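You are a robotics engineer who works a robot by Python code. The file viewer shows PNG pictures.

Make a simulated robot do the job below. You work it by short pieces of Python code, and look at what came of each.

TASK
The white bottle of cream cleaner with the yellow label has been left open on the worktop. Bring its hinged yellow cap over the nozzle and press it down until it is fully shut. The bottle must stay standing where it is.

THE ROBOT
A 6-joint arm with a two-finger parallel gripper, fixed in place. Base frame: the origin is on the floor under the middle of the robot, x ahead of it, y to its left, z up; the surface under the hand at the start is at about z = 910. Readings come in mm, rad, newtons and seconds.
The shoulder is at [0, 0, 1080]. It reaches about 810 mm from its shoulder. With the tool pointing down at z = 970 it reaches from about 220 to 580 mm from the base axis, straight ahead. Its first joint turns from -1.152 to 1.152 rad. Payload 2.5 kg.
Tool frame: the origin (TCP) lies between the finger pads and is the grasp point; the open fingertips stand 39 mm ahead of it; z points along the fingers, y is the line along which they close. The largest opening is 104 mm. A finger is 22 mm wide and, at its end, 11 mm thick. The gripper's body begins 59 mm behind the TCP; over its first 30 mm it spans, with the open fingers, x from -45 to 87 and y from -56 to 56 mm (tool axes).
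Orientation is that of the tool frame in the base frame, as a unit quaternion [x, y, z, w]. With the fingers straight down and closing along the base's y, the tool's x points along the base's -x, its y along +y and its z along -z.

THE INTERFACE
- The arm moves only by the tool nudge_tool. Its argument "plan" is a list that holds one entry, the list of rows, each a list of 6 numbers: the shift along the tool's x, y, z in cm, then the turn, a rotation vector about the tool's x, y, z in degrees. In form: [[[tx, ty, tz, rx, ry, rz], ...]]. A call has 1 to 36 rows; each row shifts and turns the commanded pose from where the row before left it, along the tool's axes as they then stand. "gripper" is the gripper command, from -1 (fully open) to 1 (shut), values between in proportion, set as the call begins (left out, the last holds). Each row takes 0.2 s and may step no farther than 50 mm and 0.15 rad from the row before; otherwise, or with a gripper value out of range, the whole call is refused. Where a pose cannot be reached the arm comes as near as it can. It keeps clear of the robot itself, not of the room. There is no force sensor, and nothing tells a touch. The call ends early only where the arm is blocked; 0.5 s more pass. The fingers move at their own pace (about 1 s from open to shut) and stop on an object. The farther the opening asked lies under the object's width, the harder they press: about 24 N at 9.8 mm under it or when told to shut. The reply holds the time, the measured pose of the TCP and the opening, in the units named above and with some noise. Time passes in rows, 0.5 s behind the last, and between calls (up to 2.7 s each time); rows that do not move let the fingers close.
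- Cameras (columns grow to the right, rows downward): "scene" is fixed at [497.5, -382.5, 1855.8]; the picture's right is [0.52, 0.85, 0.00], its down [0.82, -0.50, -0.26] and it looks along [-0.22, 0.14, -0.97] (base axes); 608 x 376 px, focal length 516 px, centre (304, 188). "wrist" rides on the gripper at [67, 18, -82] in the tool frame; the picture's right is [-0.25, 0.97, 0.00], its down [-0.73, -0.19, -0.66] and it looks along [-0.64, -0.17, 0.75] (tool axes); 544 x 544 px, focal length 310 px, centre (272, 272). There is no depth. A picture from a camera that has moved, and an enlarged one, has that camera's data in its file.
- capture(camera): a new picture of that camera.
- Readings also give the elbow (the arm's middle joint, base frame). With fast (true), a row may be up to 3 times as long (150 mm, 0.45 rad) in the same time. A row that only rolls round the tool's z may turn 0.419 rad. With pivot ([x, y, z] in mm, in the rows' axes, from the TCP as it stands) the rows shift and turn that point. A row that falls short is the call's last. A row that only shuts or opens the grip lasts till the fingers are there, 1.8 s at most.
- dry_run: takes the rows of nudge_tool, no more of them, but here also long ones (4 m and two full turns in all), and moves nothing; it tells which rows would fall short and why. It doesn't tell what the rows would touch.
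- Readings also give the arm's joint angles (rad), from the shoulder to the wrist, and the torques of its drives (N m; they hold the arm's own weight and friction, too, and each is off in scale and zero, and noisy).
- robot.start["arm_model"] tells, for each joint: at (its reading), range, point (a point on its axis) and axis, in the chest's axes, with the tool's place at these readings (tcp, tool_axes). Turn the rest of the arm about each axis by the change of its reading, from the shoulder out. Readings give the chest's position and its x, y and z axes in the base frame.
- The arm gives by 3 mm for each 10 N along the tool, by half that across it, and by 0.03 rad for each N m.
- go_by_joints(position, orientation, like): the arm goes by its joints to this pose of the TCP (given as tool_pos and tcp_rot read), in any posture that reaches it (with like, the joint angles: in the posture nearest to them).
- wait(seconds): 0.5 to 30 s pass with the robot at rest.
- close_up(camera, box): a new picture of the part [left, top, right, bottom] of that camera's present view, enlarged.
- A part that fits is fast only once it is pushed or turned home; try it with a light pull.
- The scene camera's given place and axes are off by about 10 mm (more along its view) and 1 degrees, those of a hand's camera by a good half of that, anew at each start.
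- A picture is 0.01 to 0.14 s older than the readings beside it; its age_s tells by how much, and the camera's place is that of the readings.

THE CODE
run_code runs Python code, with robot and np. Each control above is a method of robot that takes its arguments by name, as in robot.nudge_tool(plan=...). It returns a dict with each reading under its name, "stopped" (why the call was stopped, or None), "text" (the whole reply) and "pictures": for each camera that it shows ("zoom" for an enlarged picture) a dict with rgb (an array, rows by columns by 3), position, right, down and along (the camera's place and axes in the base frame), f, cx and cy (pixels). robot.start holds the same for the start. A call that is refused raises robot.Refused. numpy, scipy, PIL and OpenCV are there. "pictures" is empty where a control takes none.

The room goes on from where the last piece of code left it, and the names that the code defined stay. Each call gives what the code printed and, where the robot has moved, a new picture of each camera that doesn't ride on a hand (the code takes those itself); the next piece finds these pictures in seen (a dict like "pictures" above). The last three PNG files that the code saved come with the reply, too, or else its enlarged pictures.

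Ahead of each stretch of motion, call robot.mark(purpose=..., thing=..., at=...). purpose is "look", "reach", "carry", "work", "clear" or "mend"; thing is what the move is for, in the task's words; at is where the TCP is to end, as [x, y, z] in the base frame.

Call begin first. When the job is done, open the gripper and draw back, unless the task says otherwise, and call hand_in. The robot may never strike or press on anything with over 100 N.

Request:
begin()

```text
The code runs in /workdir/runs/start0.
t: 0.0
tool_pos: [180.9, -228.8, 1269.7]
tcp_rot: [0.0, 1.0, 0.0, 0.001]
gripper_width: 103.8
joint angles: [0.899, 0.003, 0.0, 1.417, -0.735, 2.133, -1.635]
joint torques: [-0.18, -4.83, 0.45, -3.63, -0.05, -0.01, -0.02]
elbow: [20.2, -20.3, 1411.6]
chest position: [-0.4, -0.1, 1081.3]
chest axes: [[1.0, 0.0004, 0.0], [-0.0004, 1.0, 0.0], [0.0, 0.0, 1.0]]
at 0 s; pictures: scene
```

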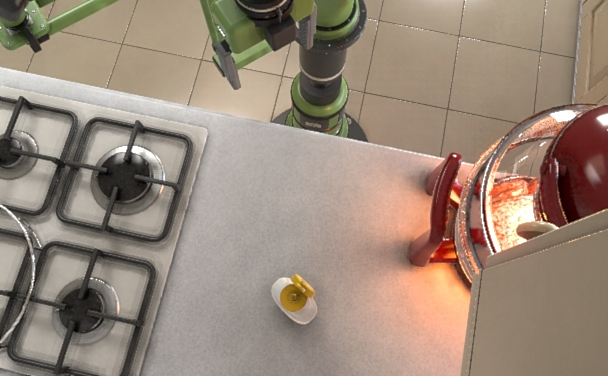

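```python
import json
print({k:(v if k not in('pictures',) else list(v)) for k,v in robot.start.items()})
from PIL import Image
def sv(p,name): Image.fromarray(np.asarray(p['rgb']).astype(np.uint8)).save(name)
def cam(p): return {k:v for k,v in p.items() if k!='rgb'}
r=robot.close_up(camera='scene',box=[255,260,335,340])
z0=r['pictures']['zoom']; print(cam(z0)); sv(z0,'z0.png')
r=robot.capture(camera='wrist'); w0=r['pictures']['wrist']; print(cam(w0)); sv(w0,'w0.png')
s0=robot.start['pictures']['scene']; print(cam(s0))
```

```text
{'stopped': None, 'text': 't: 0.0\ntool_pos: [180.9, -228.8, 1269.7]\ntcp_rot: [0.0, 1.0, 0.0, 0.001]\ngripper_width: 103.8\njoint angles: [0.899, 0.003, 0.0, 1.417, -0.735, 2.133, -1.635]\njoint torques: [-0.18, -4.83, 0.45, -3.63, -0.05, -0.01, -0.02]\nelbow: [20.2, -20.3, 1411.6]\nchest position: [-0.4, -0.1, 1081.3]\nchest axes: [[1.0, 0.0004, 0.0], [-0.0004, 1.0, 0.0], [0.0, 0.0, 1.0]]', 't': 0.0, 'tool_pos': [180.9, -228.8, 1269.7], 'tcp_rot': [0.0, 1.0, 0.0, 0.001], 'gripper_width': 103.8, 'joint angles': [0.899, 0.003, 0.0, 1.417, -0.735, 2.133, -1.635], 'joint torques': [-0.18, -4.83, 0.45, -3.63, -0.05, -0.01, -0.02], 'elbow': [20.2, -20.3, 1411.6], 'chest position': [-0.4, -0.1, 1081.3], 'chest axes': [[1.0, 0.0004, 0.0], [-0.0004, 1.0, 0.0], [0.0, 0.0, 1.0]], 'pictures': ['scene', 'wrist'], 'arm_model': {'at': [0.89954, 0.00297, 0.0, 1.41738, -0.73513, 2.13244, -1.63502], 'range': [[-1.11701, 1.11701], [-1.46608, 2.05949], [0.0, 0.0], [0.03491, 2.56563], [-2.86234, 2.86234], [-2.86234, 2.86234], [-3.00197, 3.00197]], 'point': [[0.0, 0.0, -115.0], [0.0, 0.0, 0.0], [0.2, -0.2, 99.0], [17.6, -22.2, 329.9], [68.2, -85.9, 369.9], [181.1, -228.0, 397.4], [181.2, -228.0, 333.4]], 'axis': [[0.0, 0.0, -1.0], [0.783, 0.622, 0.0], [0.0, 0.0,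 0.0], [0.783, 0.622, 0.0], [0.615, -0.7742, 0.1498], [0.8646, -0.0558, -0.4993], [0.001, -0.0001, -1.0]], 'slides': [False, False, False, False, False, False, False], 'tcp': [181.4, -228.0, 188.9], 'tool_axes': [[-1.0, 0.0003, -0.001], [0.0003, 1.0, -0.0001], [0.001, -0.0001, -1.0]]}}
{'position': array([ 497.5, -382.5, 1855.8]), 'right': array([0.5222, 0.8528, 0.    ]), 'down': array([ 0.8236, -0.5043, -0.2594]), 'along': array([-0.2212,  0.1355, -0.9658]), 'f': 2427.7, 'cx': 346.3, 'cy': -338.4, 'age_s': 0.086}
{'position': array([ 114.2, -211.1, 1351.4]), 'right': array([ 0.2523,  0.9676, -0.001 ]), 'down': array([ 0.7286, -0.1893,  0.6583]), 'along': array([ 0.6368, -0.1668, -0.7528]), 'f': 310.3, 'cx': 272.0, 'cy': 272.0, 'age_s': 0.096}
{'position': array([ 497.5, -382.5, 1855.8]), 'right': array([0.5222, 0.8528, 0.    ]), 'down': array([ 0.8236, -0.5043, -0.2594]), 'along': array([-0.2212,  0.1355, -0.9658]), 'f': 516.5, 'cx': 304.0, 'cy': 188.0, 'age_s': 0.086}
at 0 s; pictures: z0.png, w0.png
```

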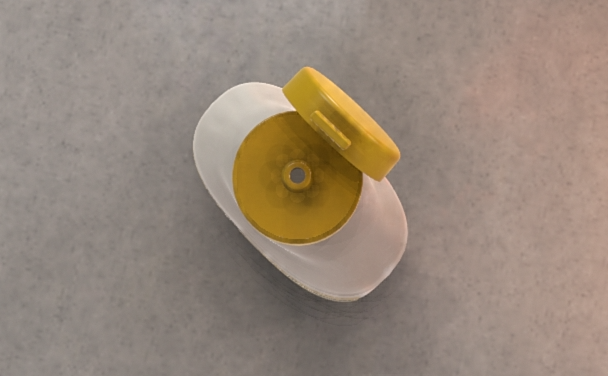

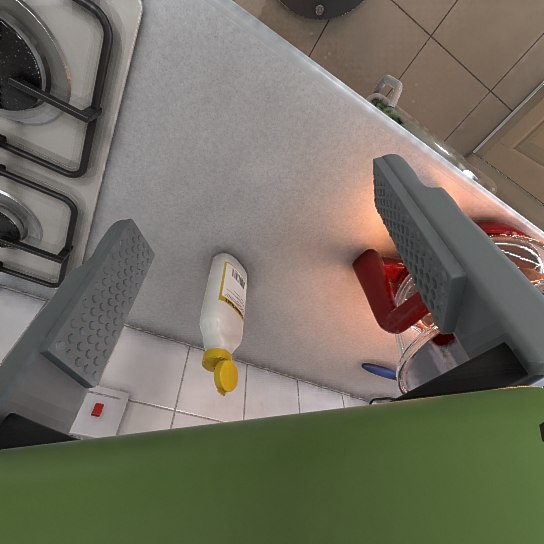

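```python
r=robot.close_up(camera='wrist',box=[175,320,265,410])
z1=r['pictures']['zoom']; print(cam(z1)); sv(z1,'z1.png')
r=robot.close_up(camera='wrist',box=[145,240,305,400])
z2=r['pictures']['zoom']; print(cam(z2)); sv(z2,'z2.png')
r=robot.close_up(camera='scene',box=[266,268,326,318])
z3=r['pictures']['zoom']; print(cam(z3)); sv(z3,'z3.png')
```

```text
{'position': array([ 114.2, -211.1, 1351.4]), 'right': array([ 0.2523,  0.9676, -0.001 ]), 'down': array([ 0.7286, -0.1893,  0.6583]), 'along': array([ 0.6368, -0.1668, -0.7528]), 'f': 1875.4, 'cx': 586.3, 'cy': -290.1, 'age_s': 0.096}
{'position': array([ 114.2, -211.1, 1351.4]), 'right': array([ 0.2523,  0.9676, -0.001 ]), 'down': array([ 0.7286, -0.1893,  0.6583]), 'along': array([ 0.6368, -0.1668, -0.7528]), 'f': 1054.9, 'cx': 431.8, 'cy': 108.8, 'age_s': 0.096}
{'position': array([ 497.5, -382.5, 1855.8]), 'right': array([0.5222, 0.8528, 0.    ]), 'down': array([ 0.8236, -0.5043, -0.2594]), 'along': array([-0.2212,  0.1355, -0.9658]), 'f': 3884.3, 'cx': 364.2, 'cy': -601.6, 'age_s': 0.086}
at 0 s; pictures: z1.png, z2.png, z3.png
```

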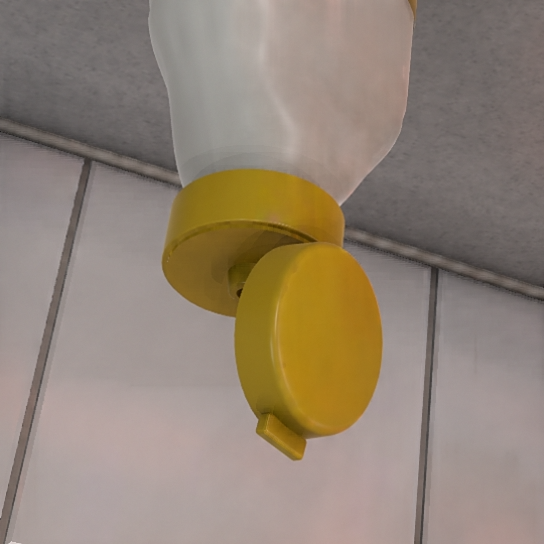

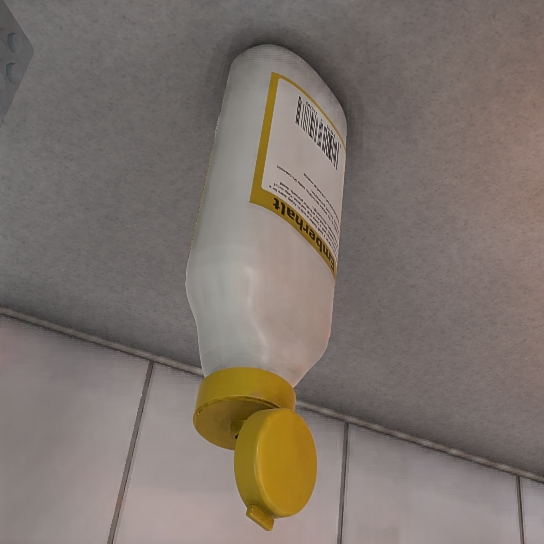

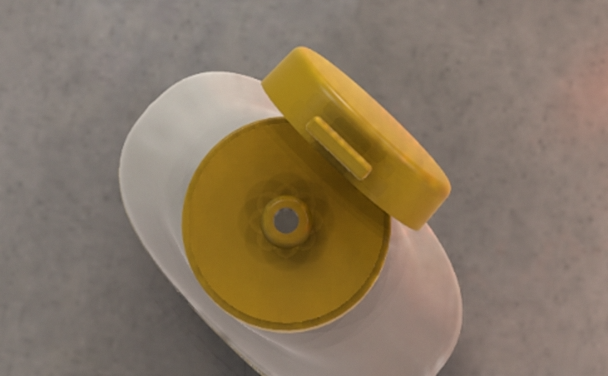

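```python
def ray(p,u,v):
    d=np.array(p['along'])+np.array(p['right'])*(u-p['cx'])/p['f']+np.array(p['down'])*(v-p['cy'])/p['f']
    return np.array(p['position'],float),d/np.linalg.norm(d)
def tri(*obs):
    A=np.zeros((3,3));b=np.zeros(3);rs=[ray(*o) for o in obs]
    for o,d in rs:
        M=np.eye(3)-np.outer(d,d);A+=M;b+=M@o
    x=np.linalg.solve(A,b)
    return x.round(1),[round(float(np.linalg.norm(np.cross(x-o,d))),1) for o,d in rs]
def atz(p,u,v,z):
    o,d=ray(p,u,v);return o+d*(z-o[2])/d[2]
def proj(p,X):
    q=np.atleast_2d(X)-np.array(p['position'])
    zc=q@np.array(p['along'])
    return np.c_[p['cx']+p['f']*(q@np.array(p['right']))/zc,p['cy']+p['f']*(q@np.array(p['down']))/zc]
print('nozzle',tri((z3,286,219),(z1,245,291)))
print('tabA',tri((z3,314,122),(z1,261,431)))
print('tabB',tri((z3,362,175),(z1,298,457)))
print('lid top centre',tri((z3,378,125),(z1,329,339)))
print('base ctr',tri((z3,286,224),(z1,253,269)))
for uv in [(262,45),(345,115)]: print(atz(z2,*uv,910))
for z in (1090,1100,1110,1120): print(z,atz(z3,286,224,z),atz(z3,184,224,z),atz(z3,390,224,z))
```

```text
nozzle (array([ 455.1, -376.1, 1123. ]), [2.3, 2.3])
tabA (array([ 445.7, -363.5, 1162.3]), [2.1, 2.1])
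tabB (array([ 458.1, -360.7, 1161.9]), [1.6, 1.6])
lid top centre (array([ 450.7, -353.2, 1140.6]), [2.0, 2.0])
base ctr (array([ 455.8, -376. , 1117. ]), [1.7, 1.7])
[ 421.73544039 -384.38369671  910.        ]
[ 479.84165401 -357.0032222   910.        ]
1090 [ 455.00055939 -374.14150656 1090.        ] [ 444.71467662 -390.93928676 1090.        ] [ 465.48812613 -357.01435811 1090.        ]
1100 [ 455.55552727 -374.25065377 1100.        ] [ 445.40396003 -390.82908453 1100.        ] [ 465.90614485 -357.34715574 1100.        ]
1110 [ 456.11049516 -374.35980098 1110.        ] [ 446.09324344 -390.7188823  1110.        ] [ 466.32416358 -357.67995336 1110.        ]
1120 [ 456.66546304 -374.46894819 1120.        ] [ 446.78252685 -390.60868007 1120.        ] [ 466.7421823  -358.01275098 1120.        ]
at 0 s; pictures: none, as the robot has not moved
```

```python
import cv2
from scipy.optimize import least_squares
from scipy.spatial.transform import Rotation as Rot
from scipy.spatial import ConvexHull
T=np.linspace(0,2*np.pi,241)
def model(P):
    cx,cy,zt,R,yaw,ang,th,hb,ho,hz=P
    h=np.array([np.cos(yaw),np.sin(yaw),0]);n=np.array([-np.sin(yaw),np.cos(yaw),0]);ez=np.array([0,0,1.])
    C=np.array([cx,cy,zt])
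    circ=lambda z,r=R:C+np.outer(np.cos(T)*r,h)+np.outer(np.sin(T)*r,n)+z*ez
    H=C+n*(R+ho)+hz*ez
    Rm=Rot.from_rotvec(-h*ang).as_matrix()
    rot=lambda X:(X-H)@Rm.T+H
    return dict(bt=circ(0),bb=circ(-hb),lb=rot(circ(0)),lt=rot(circ(th)),H=H,h=h,n=n,C=C,rot=rot)
def dcurve(c,pts):
    a=c[:-1];b=c[1:];out=[]
    for p in np.array(pts,float):
        t=np.clip(((p-a)*(b-a)).sum(1)/(((b-a)**2).sum(1)+1e-9),0,1)
        out.append(np.linalg.norm(a+(b-a)*t[:,None]-p,axis=1).min())
    return np.array(out)
def hull(*cs):
    X=np.vstack(cs);v=ConvexHull(X).vertices;return X[np.r_[v,v[0]]]
def shifted(p,d): q=dict(p);q['position']=np.array(p['position'])+d;return q
def res(x):
    m=model(x[:10]);S=shifted(z3,x[10:13]);W=z1
    r=[]
    r+=list(dcurve(proj(S,m['bt']),[(183,224),(286,331),(390,222),(212,150),(213,298),(360,297),(270,118)])/2)
    r+=list(dcurve(hull(proj(S,m['lb']),proj(S,m['lt'])),[(263,82),(280,64),(302,46),(350,77),(400,126),(435,163),(451,189),(433,212),(415,229),(285,118),(385,210)])/2)
    r+=list(dcurve(proj(W,m['bt']),[(163,262),(180,235),(240,221),(300,233),(200,305),(233,316),(175,290)])/2)
    r+=list(dcurve(proj(W,m['bb']),[(176,200),(200,178),(250,169),(300,180),(340,207)])/2)
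    r+=list(dcurve(hull(proj(W,m['lb']),proj(W,m['lt'])),[(235,340),(243,290),(265,255),(300,243),(330,243),(362,270),(382,340),(370,400),(345,430),(315,437),(245,395)])/2)
    r+=list(dcurve(proj(W,m['lt']),[(275,340),(285,280),(285,400)])/4)
    r+=list(x[10:13]/8)+[x[8]/2,x[9]/2]
    return np.array(r)
x0=np.array([456,-376,1117,19,0.22,1.5,10,15,0,0,0,0,0.])
f=least_squares(res,x0);P0=f.x[:10];print(f.x.round(2),np.degrees(f.x[4:6]),np.abs(f.fun).max())
def overlay(p,m,name,extra=()):
    im=np.ascontiguousarray(np.asarray(p['rgb']).astype(np.uint8));im=cv2.resize(im,None,fx=2,fy=2,interpolation=cv2.INTER_CUBIC)
    for k,c in (('bt',(255,0,0)),('bb',(255,0,255)),('lb',(0,0,255)),('lt',(0,255,0))):
        cv2.polylines(im,[np.round(proj(p,m[k])*2*8).astype(np.int32)],False,c,1,cv2.LINE_AA,3)
    for X in extra:
        cv2.polylines(im,[np.round(proj(p,X)*2*8).astype(np.int32)],False,(0,255,255),1,cv2.LINE_AA,3)
    Image.fromarray(im).save(name)
m=model(P0);overlay(z1,m,'o1.png');overlay(shifted(z3,f.x[10:13]),m,'o3.png')
for uv in [(130,328),(200,347),(300,378),(360,398)]: print('wall',atz(w0,*uv,910).round())
r=robot.close_up(camera='scene',box=[150,0,400,150]); sv(r['pictures']['zoom'],'g.png')
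```

```text
[ 4.53530e+02 -3.77450e+02  1.11846e+03  1.93000e+01  2.60000e-01
  1.39000e+00  8.88000e+00  1.34500e+01  1.05000e+00  1.63000e+00
 -2.73000e+00 -3.11000e+00  8.60000e-01] [14.8032105  79.80432091] 1.6469798808796463
wall [ 569. -660.  910.]
wall [ 675. -536.  910.]
wall [ 874. -332.  910.]
wall [1027. -183.  910.]
at 0 s; pictures: o1.png, o3.png, g.png
```

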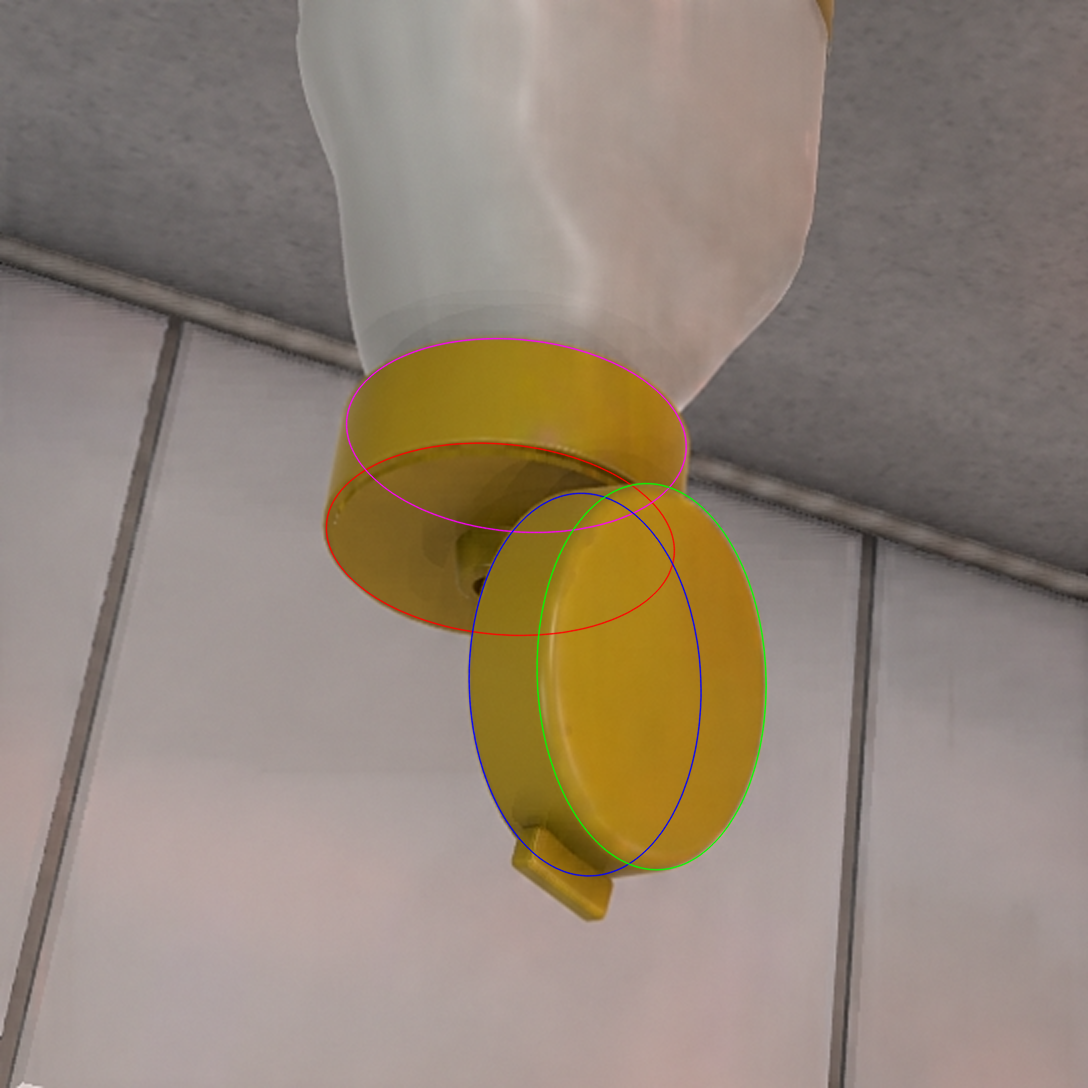

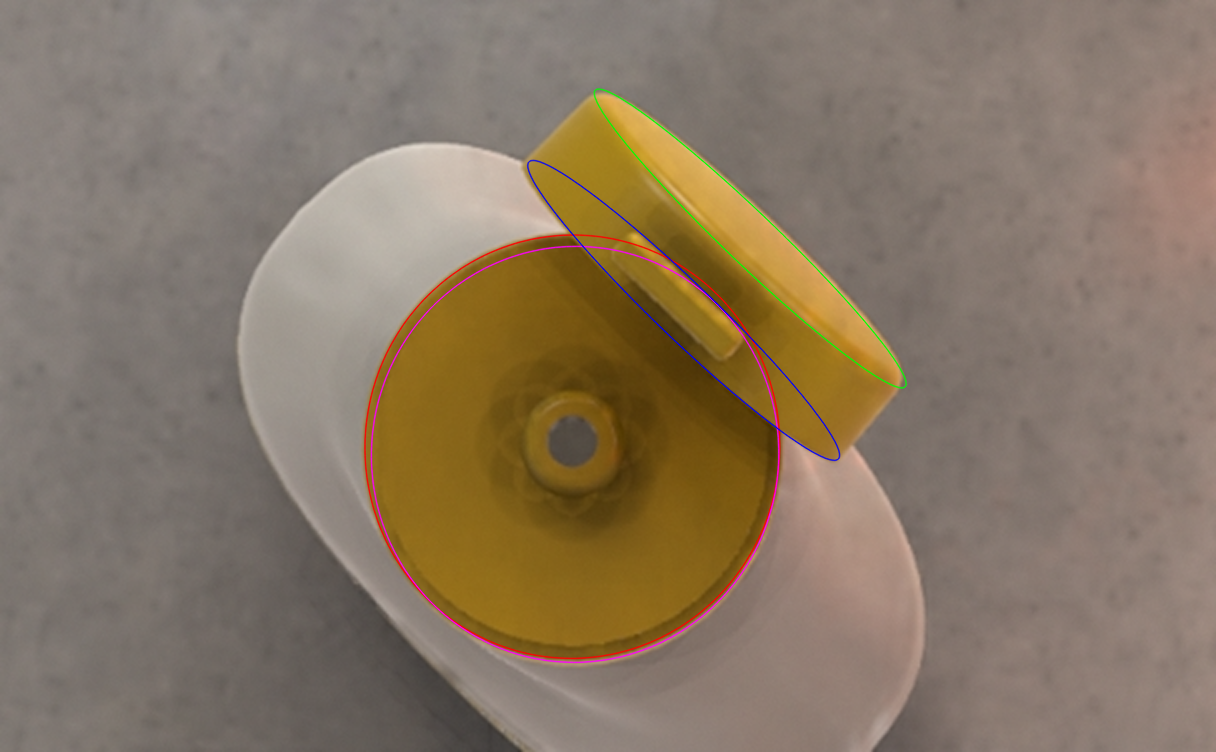

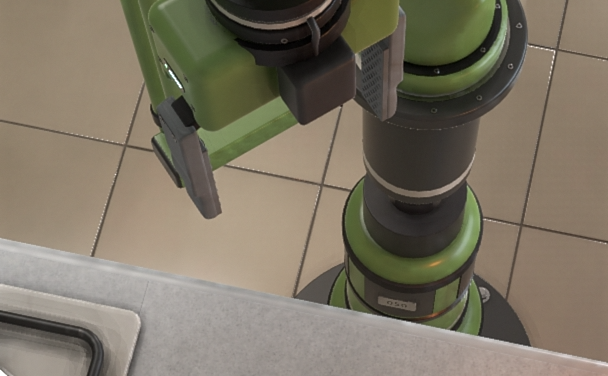

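```python
def pose(r): return np.array(r['tool_pos'],float),Rot.from_quat(r['tcp_rot'])
p0,R0=pose(robot.start)
def tool2w(X,p,R): return R.apply(np.array(X,float))+p
def fing(w,p,R):
    out=[]
    for s in(1,-1):
        y0=s*w/2;y1=s*(w/2+11)
        out.append(tool2w([[11,y0,-20],[11,y0,39],[-11,y0,39],[-11,y0,-20]],p,R))
        out.append(tool2w([[11,y0,39],[11,y1,39],[-11,y1,39],[-11,y0,39]],p,R))
        out.append(tool2w([[11,y0,0],[-11,y0,0]],p,R))
    return out
r=robot.close_up(camera='wrist',box=[0,200,220,420]);fl=r['pictures']['zoom'];overlay(fl,m,'fl.png',fing(103.8,p0,R0))
r=robot.close_up(camera='wrist',box=[324,135,544,355]);fr=r['pictures']['zoom'];overlay(fr,m,'fr.png',fing(103.8,p0,R0))
def Rtool(yaw,lean):
    return Rot.from_euler('z',yaw,degrees=True)*Rot.from_euler('y',-lean,degrees=True)*Rot.from_quat([0,1,0,0])
def rows_from(poses,p,R):
    rows=[]
    for q,Q in poses:
        rows.append([*(R.inv().apply(q-p)/10),*np.degrees((R.inv()*Q).as_rotvec())]);p,R=q,Q
    return [[float(a) for a in r_] for r_ in rows]
for yaw,lean in [(14,25),(14,35),(14,45),(-20,30),(-40,30),(-76,30)]:
    Q=Rtool(yaw,lean);zt=Q.apply([0,0,1])
    ps=[(m['C']+m['n']*a+np.array([0,0,b])-39*zt,Q) for a,b in[(55,35),(10,35),(0,0),(0,70)]]
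    print(yaw,lean,zt.round(2),robot.dry_run(plan=[rows_from(ps,p0,R0)])['text'])
```

```text
14 25 [ 0.41  0.1  -0.91] would fall short: row 4 (row 4: the arm is stretched; short by 53.0 mm and 0.0 rad; no clear posture reaches the last pose from here; it does with the tool turned by [-0.454, -0.122, -0.227] rad about the base axes)
14 35 [ 0.56  0.14 -0.82] every row is in reach
14 45 [ 0.69  0.17 -0.71] every row is in reach
-20 30 [ 0.47 -0.17 -0.87] every row is in reach
-40 30 [ 0.38 -0.32 -0.87] every row is in reach
-76 30 [ 0.12 -0.49 -0.87] every row is in reach
at 0 s; pictures: scene, fl.png, fr.png
```

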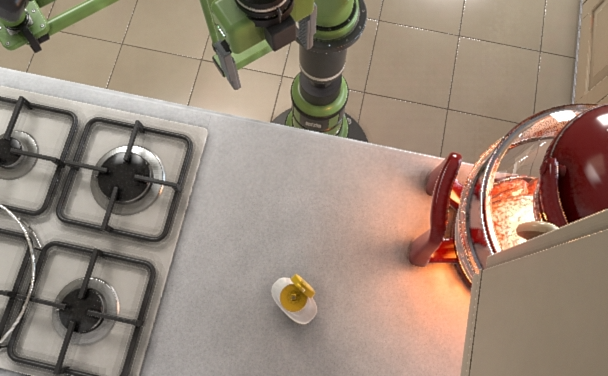

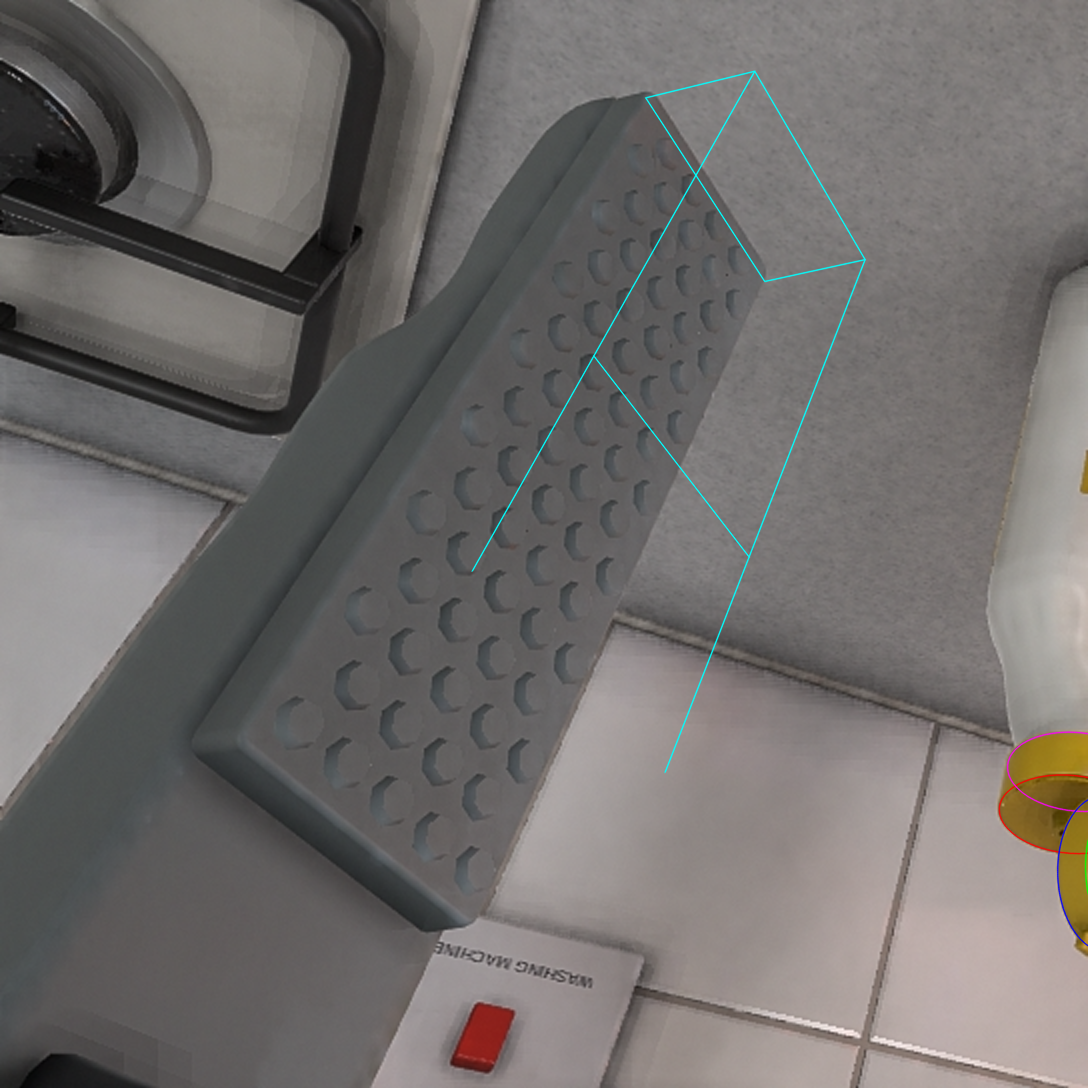

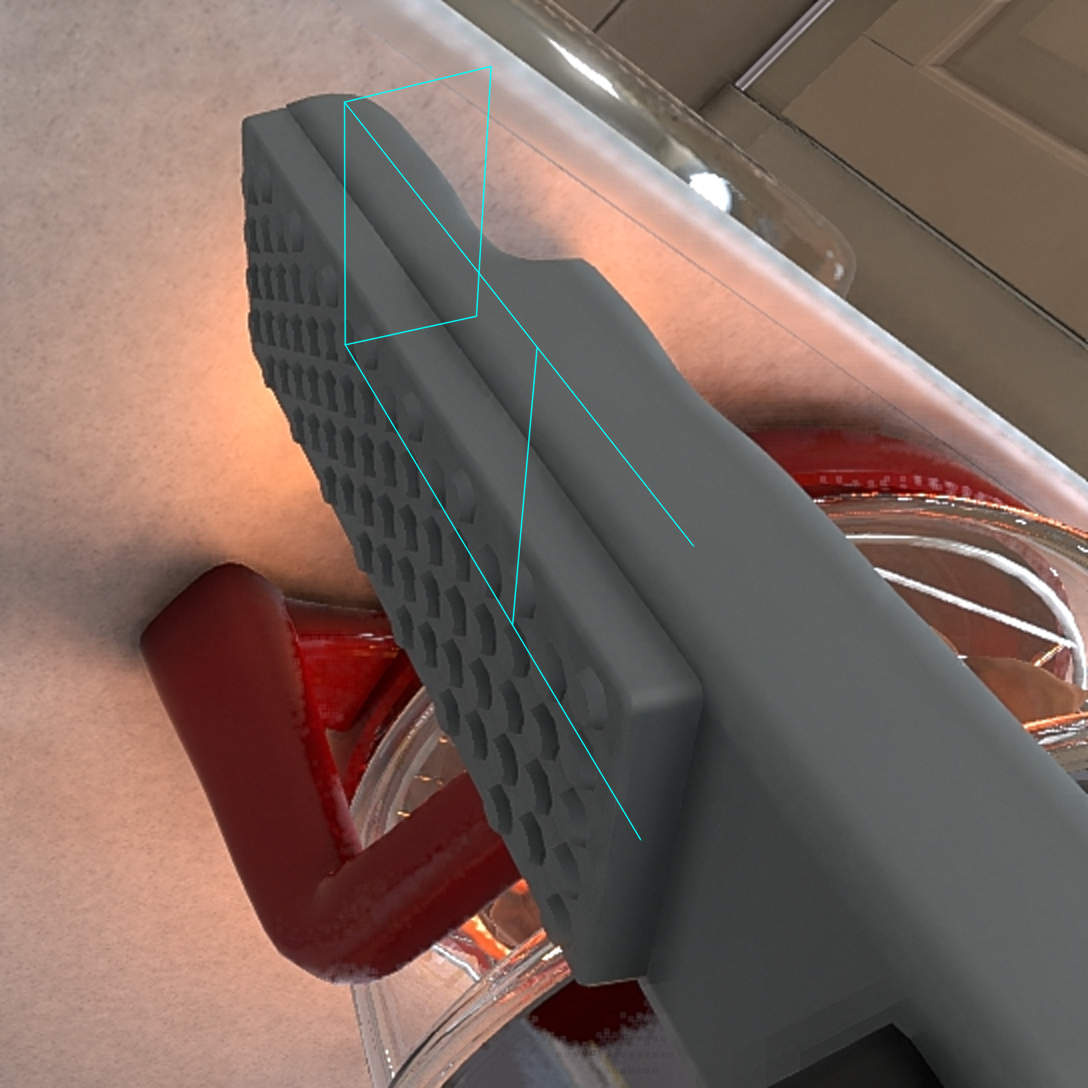

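```python
def corr(p,c,R):
    q=dict(p);D=R*Rot.from_rotvec(c[3:6])*R.inv()
    q['position']=np.array(p['position'])+R.apply(c[:3])
    for k in('right','down','along'): q[k]=D.apply(p[k])
    return q
def padres(c,L,hw):
    w=103.8/2;r=[]
    for p,s,pts in((fl,-1,[(651,95),(768,272),(240,745),(476,920)]),(fr,1,[(243,120),(252,350),(628,705),(582,982)])):
        X=tool2w([[hw,s*w,39],[-hw,s*w,39],[hw,s*w,39-L],[-hw,s*w,39-L]],p0,R0)
        r+=list(((proj(corr(p,c,R0),X)-np.array(pts)/2)/3).ravel())
    return r
g=least_squares(lambda x:np.r_[padres(x[:6],x[6],x[7]),x[:3]/6,x[3:6]/0.01,(x[7]-11)/1],[0,0,0,0,0,0,78,11.])
print(g.x.round(3),g.fun.round(1));cal=g.x[:6]
def res(x):
    m=model(x[:10]);S=shifted(z3,x[10:13]);W=corr(z1,cal,R0)
    r=[]
    r+=list(dcurve(proj(S,m['bt']),[(183,224),(286,331),(390,222),(212,150),(213,298),(360,297),(270,118)])/2)
    r+=list(dcurve(hull(proj(S,m['lb']),proj(S,m['lt'])),[(263,82),(280,64),(302,46),(350,77),(400,126),(435,163),(451,189),(433,212),(415,229),(285,118),(385,210)])/2)
    r+=list(dcurve(proj(W,m['bt']),[(163,262),(180,235),(240,221),(300,233),(200,305),(233,316),(175,290)])/2)
    r+=list(dcurve(proj(W,m['bb']),[(176,200),(200,178),(250,169),(300,180),(340,207)])/2)
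    r+=list(dcurve(hull(proj(W,m['lb']),proj(W,m['lt'])),[(235,340),(243,290),(265,255),(300,243),(330,243),(362,270),(382,340),(370,400),(345,430),(315,437),(245,395)])/2)
    r+=list(dcurve(proj(W,m['lt']),[(275,340),(285,280),(285,400)])/4)
    r+=list(x[10:13]/8)+[x[8]/2,x[9]/2]
    return np.array(r)
f=least_squares(res,f.x);P1=f.x[:10];np.set_printoptions(suppress=True);print(f.x.round(2),np.degrees(f.x[4:6]),np.abs(f.fun).max())
m=model(P1)
overlay(corr(fl,cal,R0),m,'fl.png',fing(103.8,p0,R0));overlay(corr(fr,cal,R0),m,'fr.png',fing(103.8,p0,R0))
for uv in [(232,62),(262,44),(300,60),(335,95)]: print(atz(corr(z2,cal,R0),*uv,910).round(1))
```

```text
[-1.8460e+00  7.4170e+00  2.6690e+00 -7.0000e-03 -3.0000e-03  0.0000e+00
  6.7769e+01  1.0344e+01] [ 0.1 -0.1 -0.2  0.   0.6 -0.6 -0.5  0.8  0.  -0.1  0.3 -0.1 -0.2 -0.1
  0.   0.2 -0.3  1.2  0.4 -0.7 -0.3  0.  -0.7]
[ 457.9  -369.48 1114.4    19.4     0.26    1.39    8.9    13.48    1.14
    1.74    1.82    4.77    0.13] [14.8940361 79.7005359] 1.5932848570821552
[ 429.6 -392.3  910. ]
[ 422.3 -372.6  910. ]
[ 437.6 -357.   910. ]
[ 465.6 -346.6  910. ]
at 0 s; pictures: fl.png, fr.png
```

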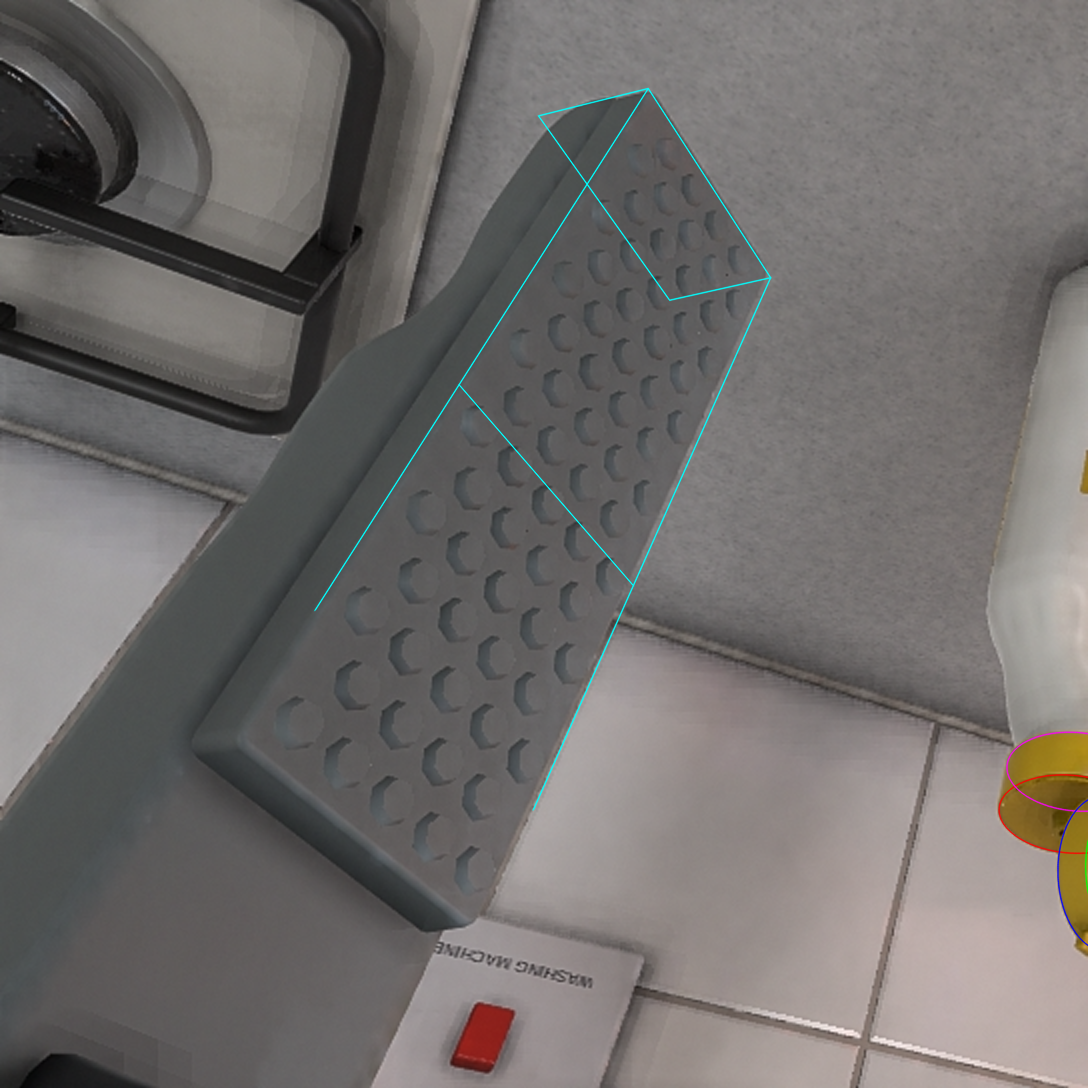

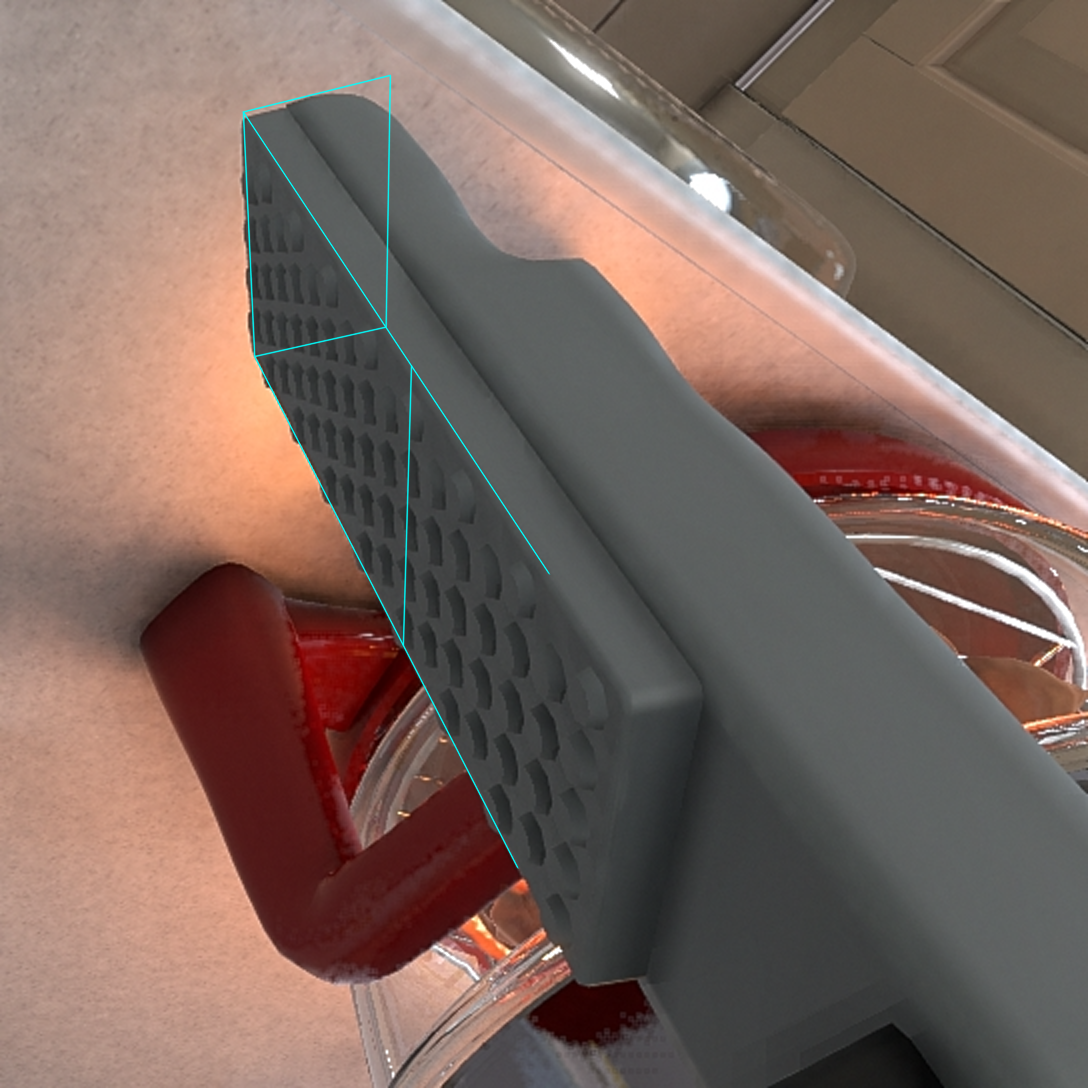

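```python
from scipy.spatial.transform import Slerp
Q=Rtool(14.5,40)
E=np.array([11,0,39.])
ez=np.array([0,0,1.])
goal=m['C']+m['n']*55+ez*36-Q.apply(E)
print(goal)
N=11
s=np.linspace(0,1,N+1)[1:];s=s*s*(3-2*s)
sl=Slerp([0,1],Rot.concatenate([R0,Q]))
ctrl=goal-m['h']*90+m['n']*35+ez*45
ps=[((1-t)**2*p0+2*t*(1-t)*ctrl+t*t*goal,sl(t)) for t in s]
rows=rows_from(ps,p0,R0);print(np.round(rows,1))
d=robot.dry_run(plan=[rows])['text'];print(d)
if 'every row' in d:
    robot.mark(purpose='reach',thing='hinged yellow cap',at=goal.round().tolist())
    r=robot.nudge_tool(plan=[rows],gripper=1);print(r['text'])
    cp,cR=goal,Q
    r=robot.capture(camera='wrist');w1=r['pictures']['wrist'];p1,R1=pose(r);print(p1,r['gripper_width'])
    overlay(corr(w1,cal,R1),m,'w1.png',fing(0,p1,R1))
```

```text
[ 427.65095614 -320.49750322 1187.34835426]
[[-0.7 -0.4  0.2 -0.1 -0.9 -0.3]
 [-1.9 -1.   0.5 -0.3 -2.5 -0.9]
 [-2.7 -1.4  0.9 -0.5 -3.8 -1.3]
 [-3.  -1.7  1.3 -0.6 -4.7 -1.6]
 [-3.  -1.7  1.7 -0.7 -5.2 -1.8]
 [-2.7 -1.6  2.  -0.7 -5.4 -1.9]
 [-2.2 -1.4  2.1 -0.7 -5.2 -1.8]
 [-1.7 -1.1  2.  -0.6 -4.7 -1.6]
 [-1.1 -0.8  1.7 -0.5 -3.8 -1.3]
 [-0.6 -0.5  1.2 -0.3 -2.5 -0.9]
 [-0.2 -0.2  0.4 -0.1 -0.9 -0.3]]
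every row is in reach
t: 2.6
tool_pos: [429.2, -320.3, 1186.0]
tcp_rot: [-0.12, 0.933, 0.042, 0.338]
gripper_width: 0.0
joint angles: [0.867, 0.538, 0.0, 1.145, 0.26, 1.421, -1.696]
joint torques: [-0.35, -10.51, 0.51, -3.76, 0.75, 0.0, -0.06]
elbow: [123.6, -144.4, 1348.0]
joints allow a turn about the tool's z of: [4.712, -1.222]
chest position: [-0.4, -0.1, 1081.3]
chest axes: [[1.0, 0.0, 0.0], [0.0, 1.0, 0.0], [0.0, 0.0, 1.0]]
Traceback (most recent call last):
  File "code7", line 19, in <module>
    r=robot.capture(camera='wrist');w1=r['pictures']['wrist'];p1,R1=pose(r);print(p1,r['gripper_width'])
                                                                    ~~~~^^^
  File "code5", line 2, in pose
    def pose(r): return np.array(r['tool_pos'],float),Rot.from_quat(r['tcp_rot'])
                                 ~^^^^^^^^^^^^
KeyError: 'tool_pos'
at 3 s; pictures: scene
```

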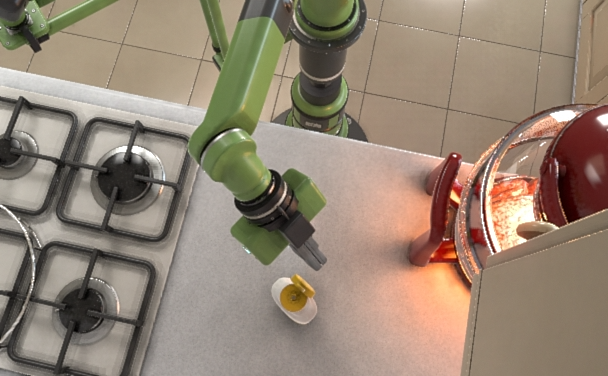

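```python
print(r.keys(),cam(w1))
# tool pose from the wrist camera's data
Mw=lambda p:np.c_[p['right'],p['down'],p['along']]
camR=R0.inv().as_matrix()@Mw(w0);camP=R0.inv().apply(np.array(w0['position'])-p0);print(camP)
def tpose(p):
    R=Rot.from_matrix(Mw(p)@camR.T);return np.array(p['position'])-R.apply(camP),R
p1,R1=tpose(w1);print(p1,R1.as_quat(),np.degrees((Q.inv()*R1).as_rotvec()))
overlay(corr(w1,cal,R1),m,'w1.png',fing(0,p1,R1))
r=robot.close_up(camera='wrist',box=[90,100,290,300]);z4=r['pictures']['zoom'];sv(z4,'z4.png')
r=robot.close_up(camera='scene',box=[250,230,360,320]);z5=r['pictures']['zoom'];overlay(shifted(z5,f.x[10:13]),m,'z5.png',fing(0,p1,R1))
```

```text
dict_keys(['stopped', 'text', 'taken', 'pictures']) {'position': array([ 324.1, -329.6, 1207.8]), 'right': array([-0.0581,  0.9854,  0.1599]), 'down': array([ 0.1823, -0.1471,  0.9722]), 'along': array([ 0.9815,  0.0856, -0.171 ]), 'f': 310.3, 'cx': 272.0, 'cy': 272.0, 'age_s': 0.067}
[ 66.53646676  17.7        -81.83323647]
[ 428.73232531 -320.38963354 1187.69239823] [-0.12070651  0.93224277  0.04341545  0.33833187] [-0.12201672  0.11137714 -0.21086854]
at 3 s; pictures: w1.png, z4.png, z5.png
```

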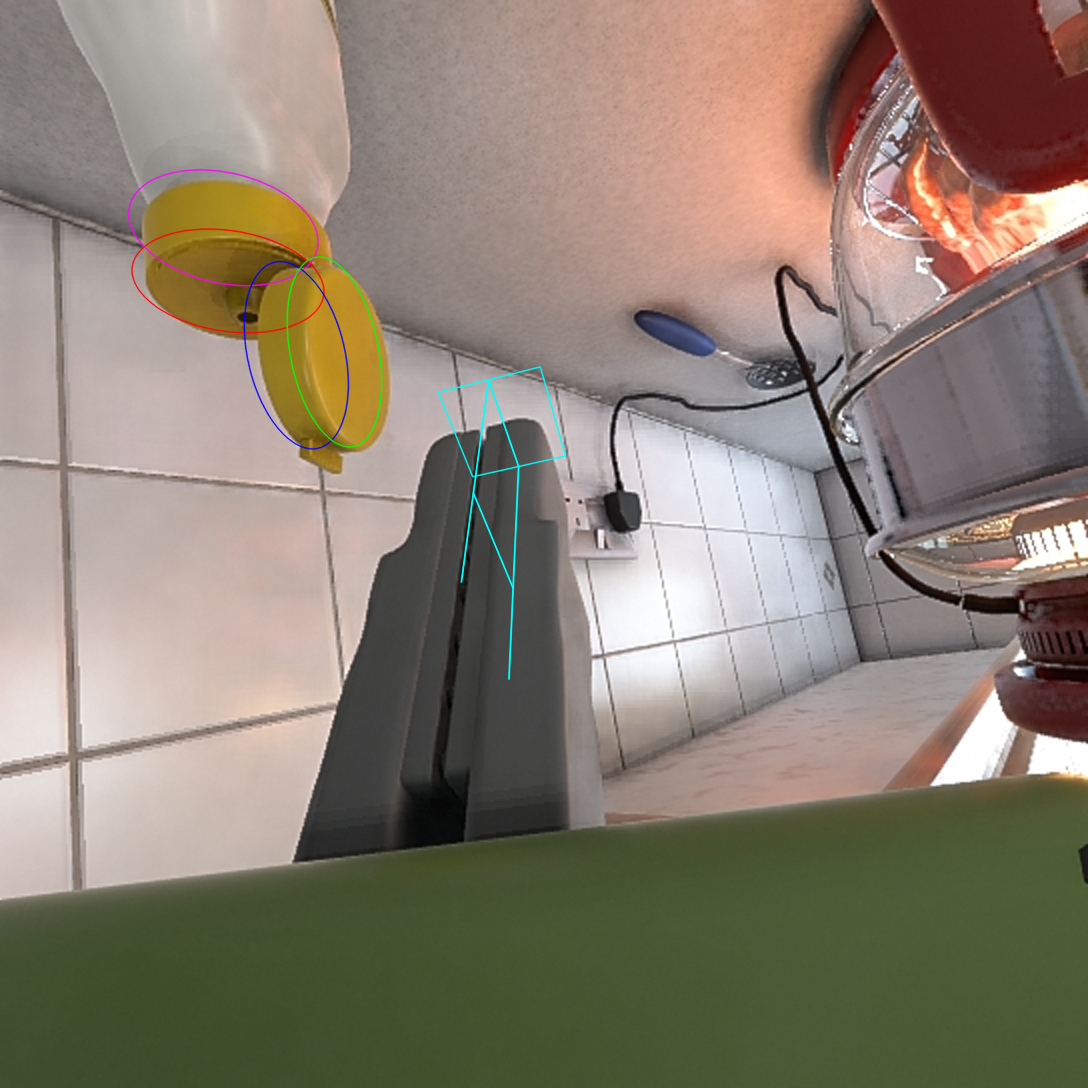

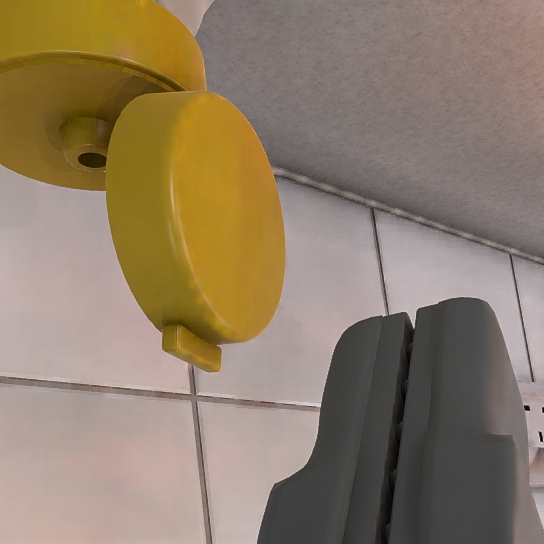

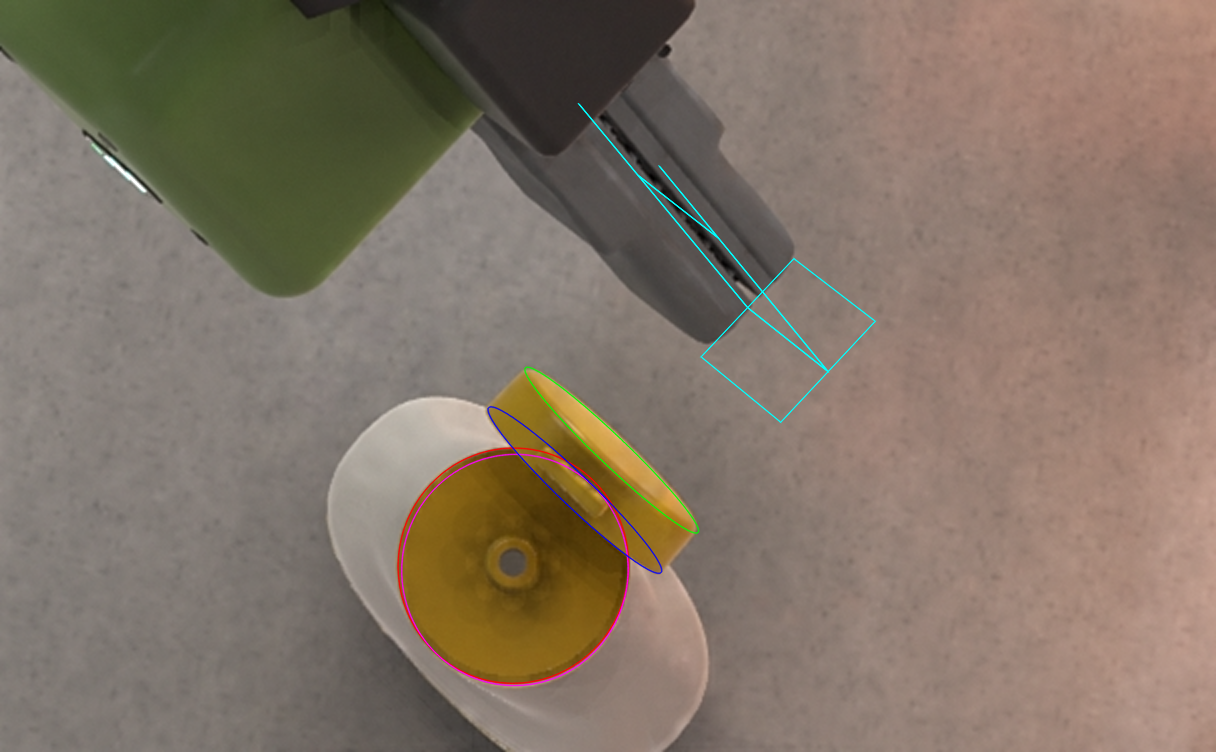

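```python
r=robot.close_up(camera='wrist',box=[55,80,215,240]);z6=r['pictures']['zoom'];sv(z6,'z6.png')
r=robot.close_up(camera='wrist',box=[130,190,350,440]);z7=r['pictures']['zoom'];sv(z7,'z7.png')
r=robot.close_up(camera='scene',box=[285,232,345,282]);z8=r['pictures']['zoom'];sv(z8,'z8.png')
```

```text
at 3 s; pictures: z6.png, z7.png, z8.png
```

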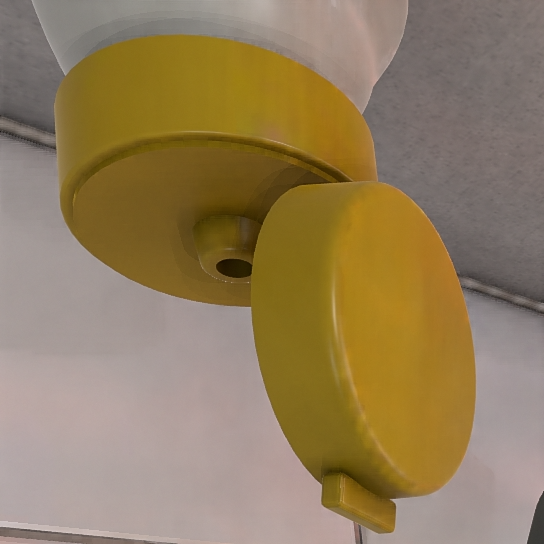

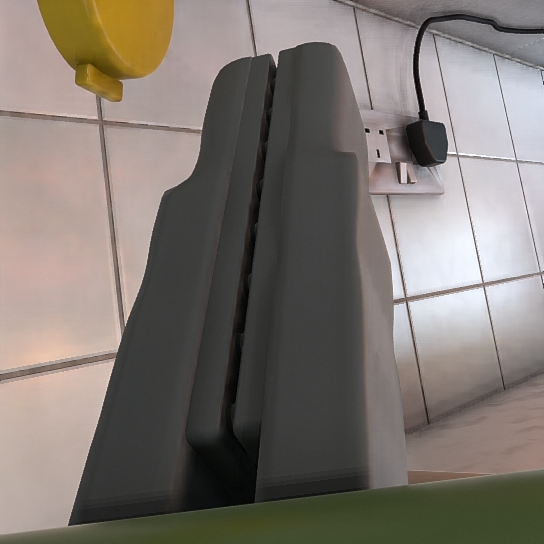

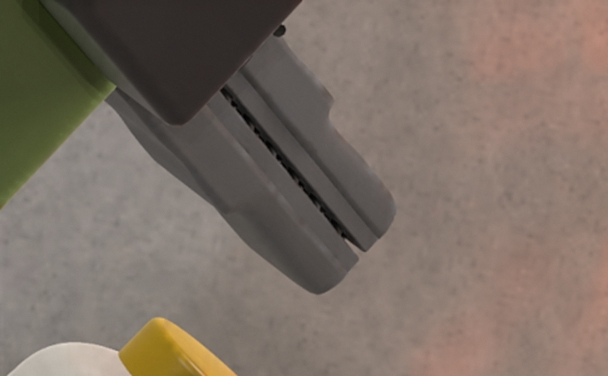

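```python
I=Rot.identity()
def res2(x,ret=False):
    m=model(x[:10]);sc=x[10:16];c=x[16:22];L,hw,tz,hn=x[22:26]
    dp=x[26:29];dr=x[29:32]
    S=corr(z3,sc,I);W=corr(z1,c,R0);V=corr(z6,c,R1);V7=corr(z7,c,R1);S8=corr(z8,sc,I)
    mm=dict(m)
    # pose noise of the second view: move the cap the other way
    mv=lambda X:Rot.from_rotvec(dr).apply(X-p1)+p1+dp
    r=[]
    r+=list(dcurve(proj(S,m['bt']),[(183,224),(286,331),(390,222),(212,150),(213,298),(360,297),(270,118)])/2)
    r+=list(dcurve(hull(proj(S,m['lb']),proj(S,m['lt'])),[(263,82),(280,64),(302,46),(350,77),(400,126),(435,163),(451,189),(433,212),(415,229),(285,118),(385,210)])/2)
    r+=list(dcurve(proj(W,m['bt']),[(163,262),(180,235),(240,221),(300,233),(200,305),(233,316),(175,290)])/2)
    r+=list(dcurve(proj(W,m['bb']),[(176,200),(200,178),(250,169),(300,180),(340,207)])/2)
    r+=list(dcurve(hull(proj(W,m['lb']),proj(W,m['lt'])),[(235,340),(243,290),(265,255),(300,243),(330,243),(362,270),(382,340),(370,400),(345,430),(315,437),(245,395)])/2)
    r+=list(dcurve(proj(V,mv(m['bt'])),[(61,205),(85,165),(130,140),(200,132),(280,145),(340,173),(100,260),(170,295),(245,306)])/3)
    r+=list(dcurve(proj(V,mv(m['bb'])),[(56,100),(80,62),(130,39),(190,35),(270,52),(330,84),(368,127)])/3)
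    r+=list(dcurve(hull(proj(V,mv(m['lb'])),proj(V,mv(m['lt']))),[(251,290),(262,225),(295,187),(340,182),(378,182),(425,215),(460,280),(476,380),(462,460),(430,493),(270,400),(300,458)])/3)
    r+=padres(c,L,hw)
    r+=list((proj(V7,tool2w([hw,0,tz],p1,R1))[0]-[275,52])/2)
    r+=list((proj(V7,tool2w([hw,0,tz-L],p1,R1))[0]-[228,432])/6)
    r+=list((proj(S8,mv(tool2w([-hw,0,tz],p1,R1)))[0]-[362,254])/4)
    N_=m['C']+ez*hn
    r+=list((proj(S,N_)[0]-[286,219])/2)+list((proj(V,mv(N_))[0]-[234,268])/2)
    r+=list(sc[:3]/8)+list(sc[3:]/0.015)+list(c[:3]/6)+list(c[3:]/0.01)+[x[8]/2,x[9]/2,hw-11]+list(dp/0.8)+list(dr/0.003)
    return np.array(r)
x0=np.r_[P1,f.x[10:13],0,0,0,cal,68,10.5,17,6,np.zeros(6)]
F=least_squares(res2,x0,x_scale=np.r_[np.ones(4),.01,.01,np.ones(7),[.002]*3,np.ones(3),[.002]*3,np.ones(7),[.002]*3])
x=F.x;print('cap',x[:10].round(2),np.degrees(x[4:6]));print('scene',x[10:16].round(3));print('wrist',x[16:22].round(3));print('L,hw,tz,hn',x[22:26].round(2),x[26:].round(3));print(F.fun.round(1))
sd=np.sqrt(np.diag(np.linalg.inv(F.jac.T@F.jac)));print(sd.round(2))
P2=x[:10].copy();P2[:3]+=x[26:29];m=model(P2);cal=x[16:22];scal=x[10:16];TZ=x[24]
overlay(corr(z6,cal,R1),m,'o6.png')
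# finger outline in the tool frame (on the +x face)
V7=corr(z7,cal,R1)
for uv in [(270,54),(251,57),(228,64),(217,78),(205,115),(196,168),(166,191),(148,260),(122,345),(70,522),(300,43),(333,46),(335,150)]:
    o,d=ray(V7,*uv);o=R1.inv().apply(o-p1);d=R1.inv().apply(d);print(uv,(o+d*(10.5-o[0])/d[0]).round(1))
```

```text
cap [ 460.67 -367.82 1114.45   19.54    0.27    1.38    8.66   13.46    1.08
    1.62] [15.39739953 79.05023819]
scene [ 3.912  3.673  3.141  0.004 -0.001  0.001]
wrist [-1.254  6.637  2.541 -0.011 -0.007 -0.006]
L,hw,tz,hn [67.91 10.42 20.32  5.82] [ 0.29   0.006  0.494 -0.001 -0.002  0.001]
[ 0.2  1.1  0.4  0.4  0.   0.2  0.1  0.1  0.6  0.1  1.2  0.1  0.2  0.5
  0.6  0.2  0.2  0.4  0.2  0.8  0.3  0.1  0.4  0.4  0.   0.4  0.4  0.2
  0.6  0.9  0.3  0.1  0.4  0.6  0.5  0.9  0.2  0.2  0.   0.5  0.1  0.2
  0.9  0.3  0.5  0.4  0.3  0.2  0.8  0.9  0.   0.1  0.2  0.1  0.4  0.2
  0.7  0.   0.5  0.6  0.1  1.   0.6  0.5  0.4  0.1  0.6  0.3  0.3 -0.3
 -0.9 -0.6 -0.5  0.7 -0.8 -0.3  0.7 -0.2 -0.  -0.2  0.   0.   0.2 -0.3
  0.4  0.3  0.2  0.3  0.   0.5  0.   0.1  0.5  0.4 -0.   0.5  0.5  0.4
  0.2 -0.1  0.  -0.2  1.1  0.4 -1.1 -0.7 -0.6  0.5  0.8 -0.6  0.4  0.
  0.6 -0.2 -0.6  0.3]
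[0.9  0.53 1.02 0.12 0.01 0.01 0.39 0.25 0.35 0.26 5.61 5.43 4.54 0.01
 0.01 0.01 0.27 0.25 0.61 0.   0.   0.   0.5  0.17 0.5  0.34 0.49 0.38
 0.69 0.   0.   0.  ]
(270, 54) [10.5 -0.9 20.1]
(251, 57) [10.5 -4.4 20.5]
(228, 64) [10.5 -8.4 20. ]
(217, 78) [10.5 -9.9 16.2]
(205, 115) [ 10.5 -10.5   6. ]
(196, 168) [10.5 -9.9 -6.8]
(166, 191) [ 10.5 -13.7 -10.6]
(148, 260) [ 10.5 -13.6 -23.2]
(122, 345) [ 10.5 -13.9 -35.5]
(70, 522) [ 10.5 -14.3 -54.1]
(300, 43) [10.5  4.3 21.4]
(333, 46) [10.5 10.  17.9]
(335, 150) [10.5 10.3 -9.2]
at 3 s; pictures: o6.png
```

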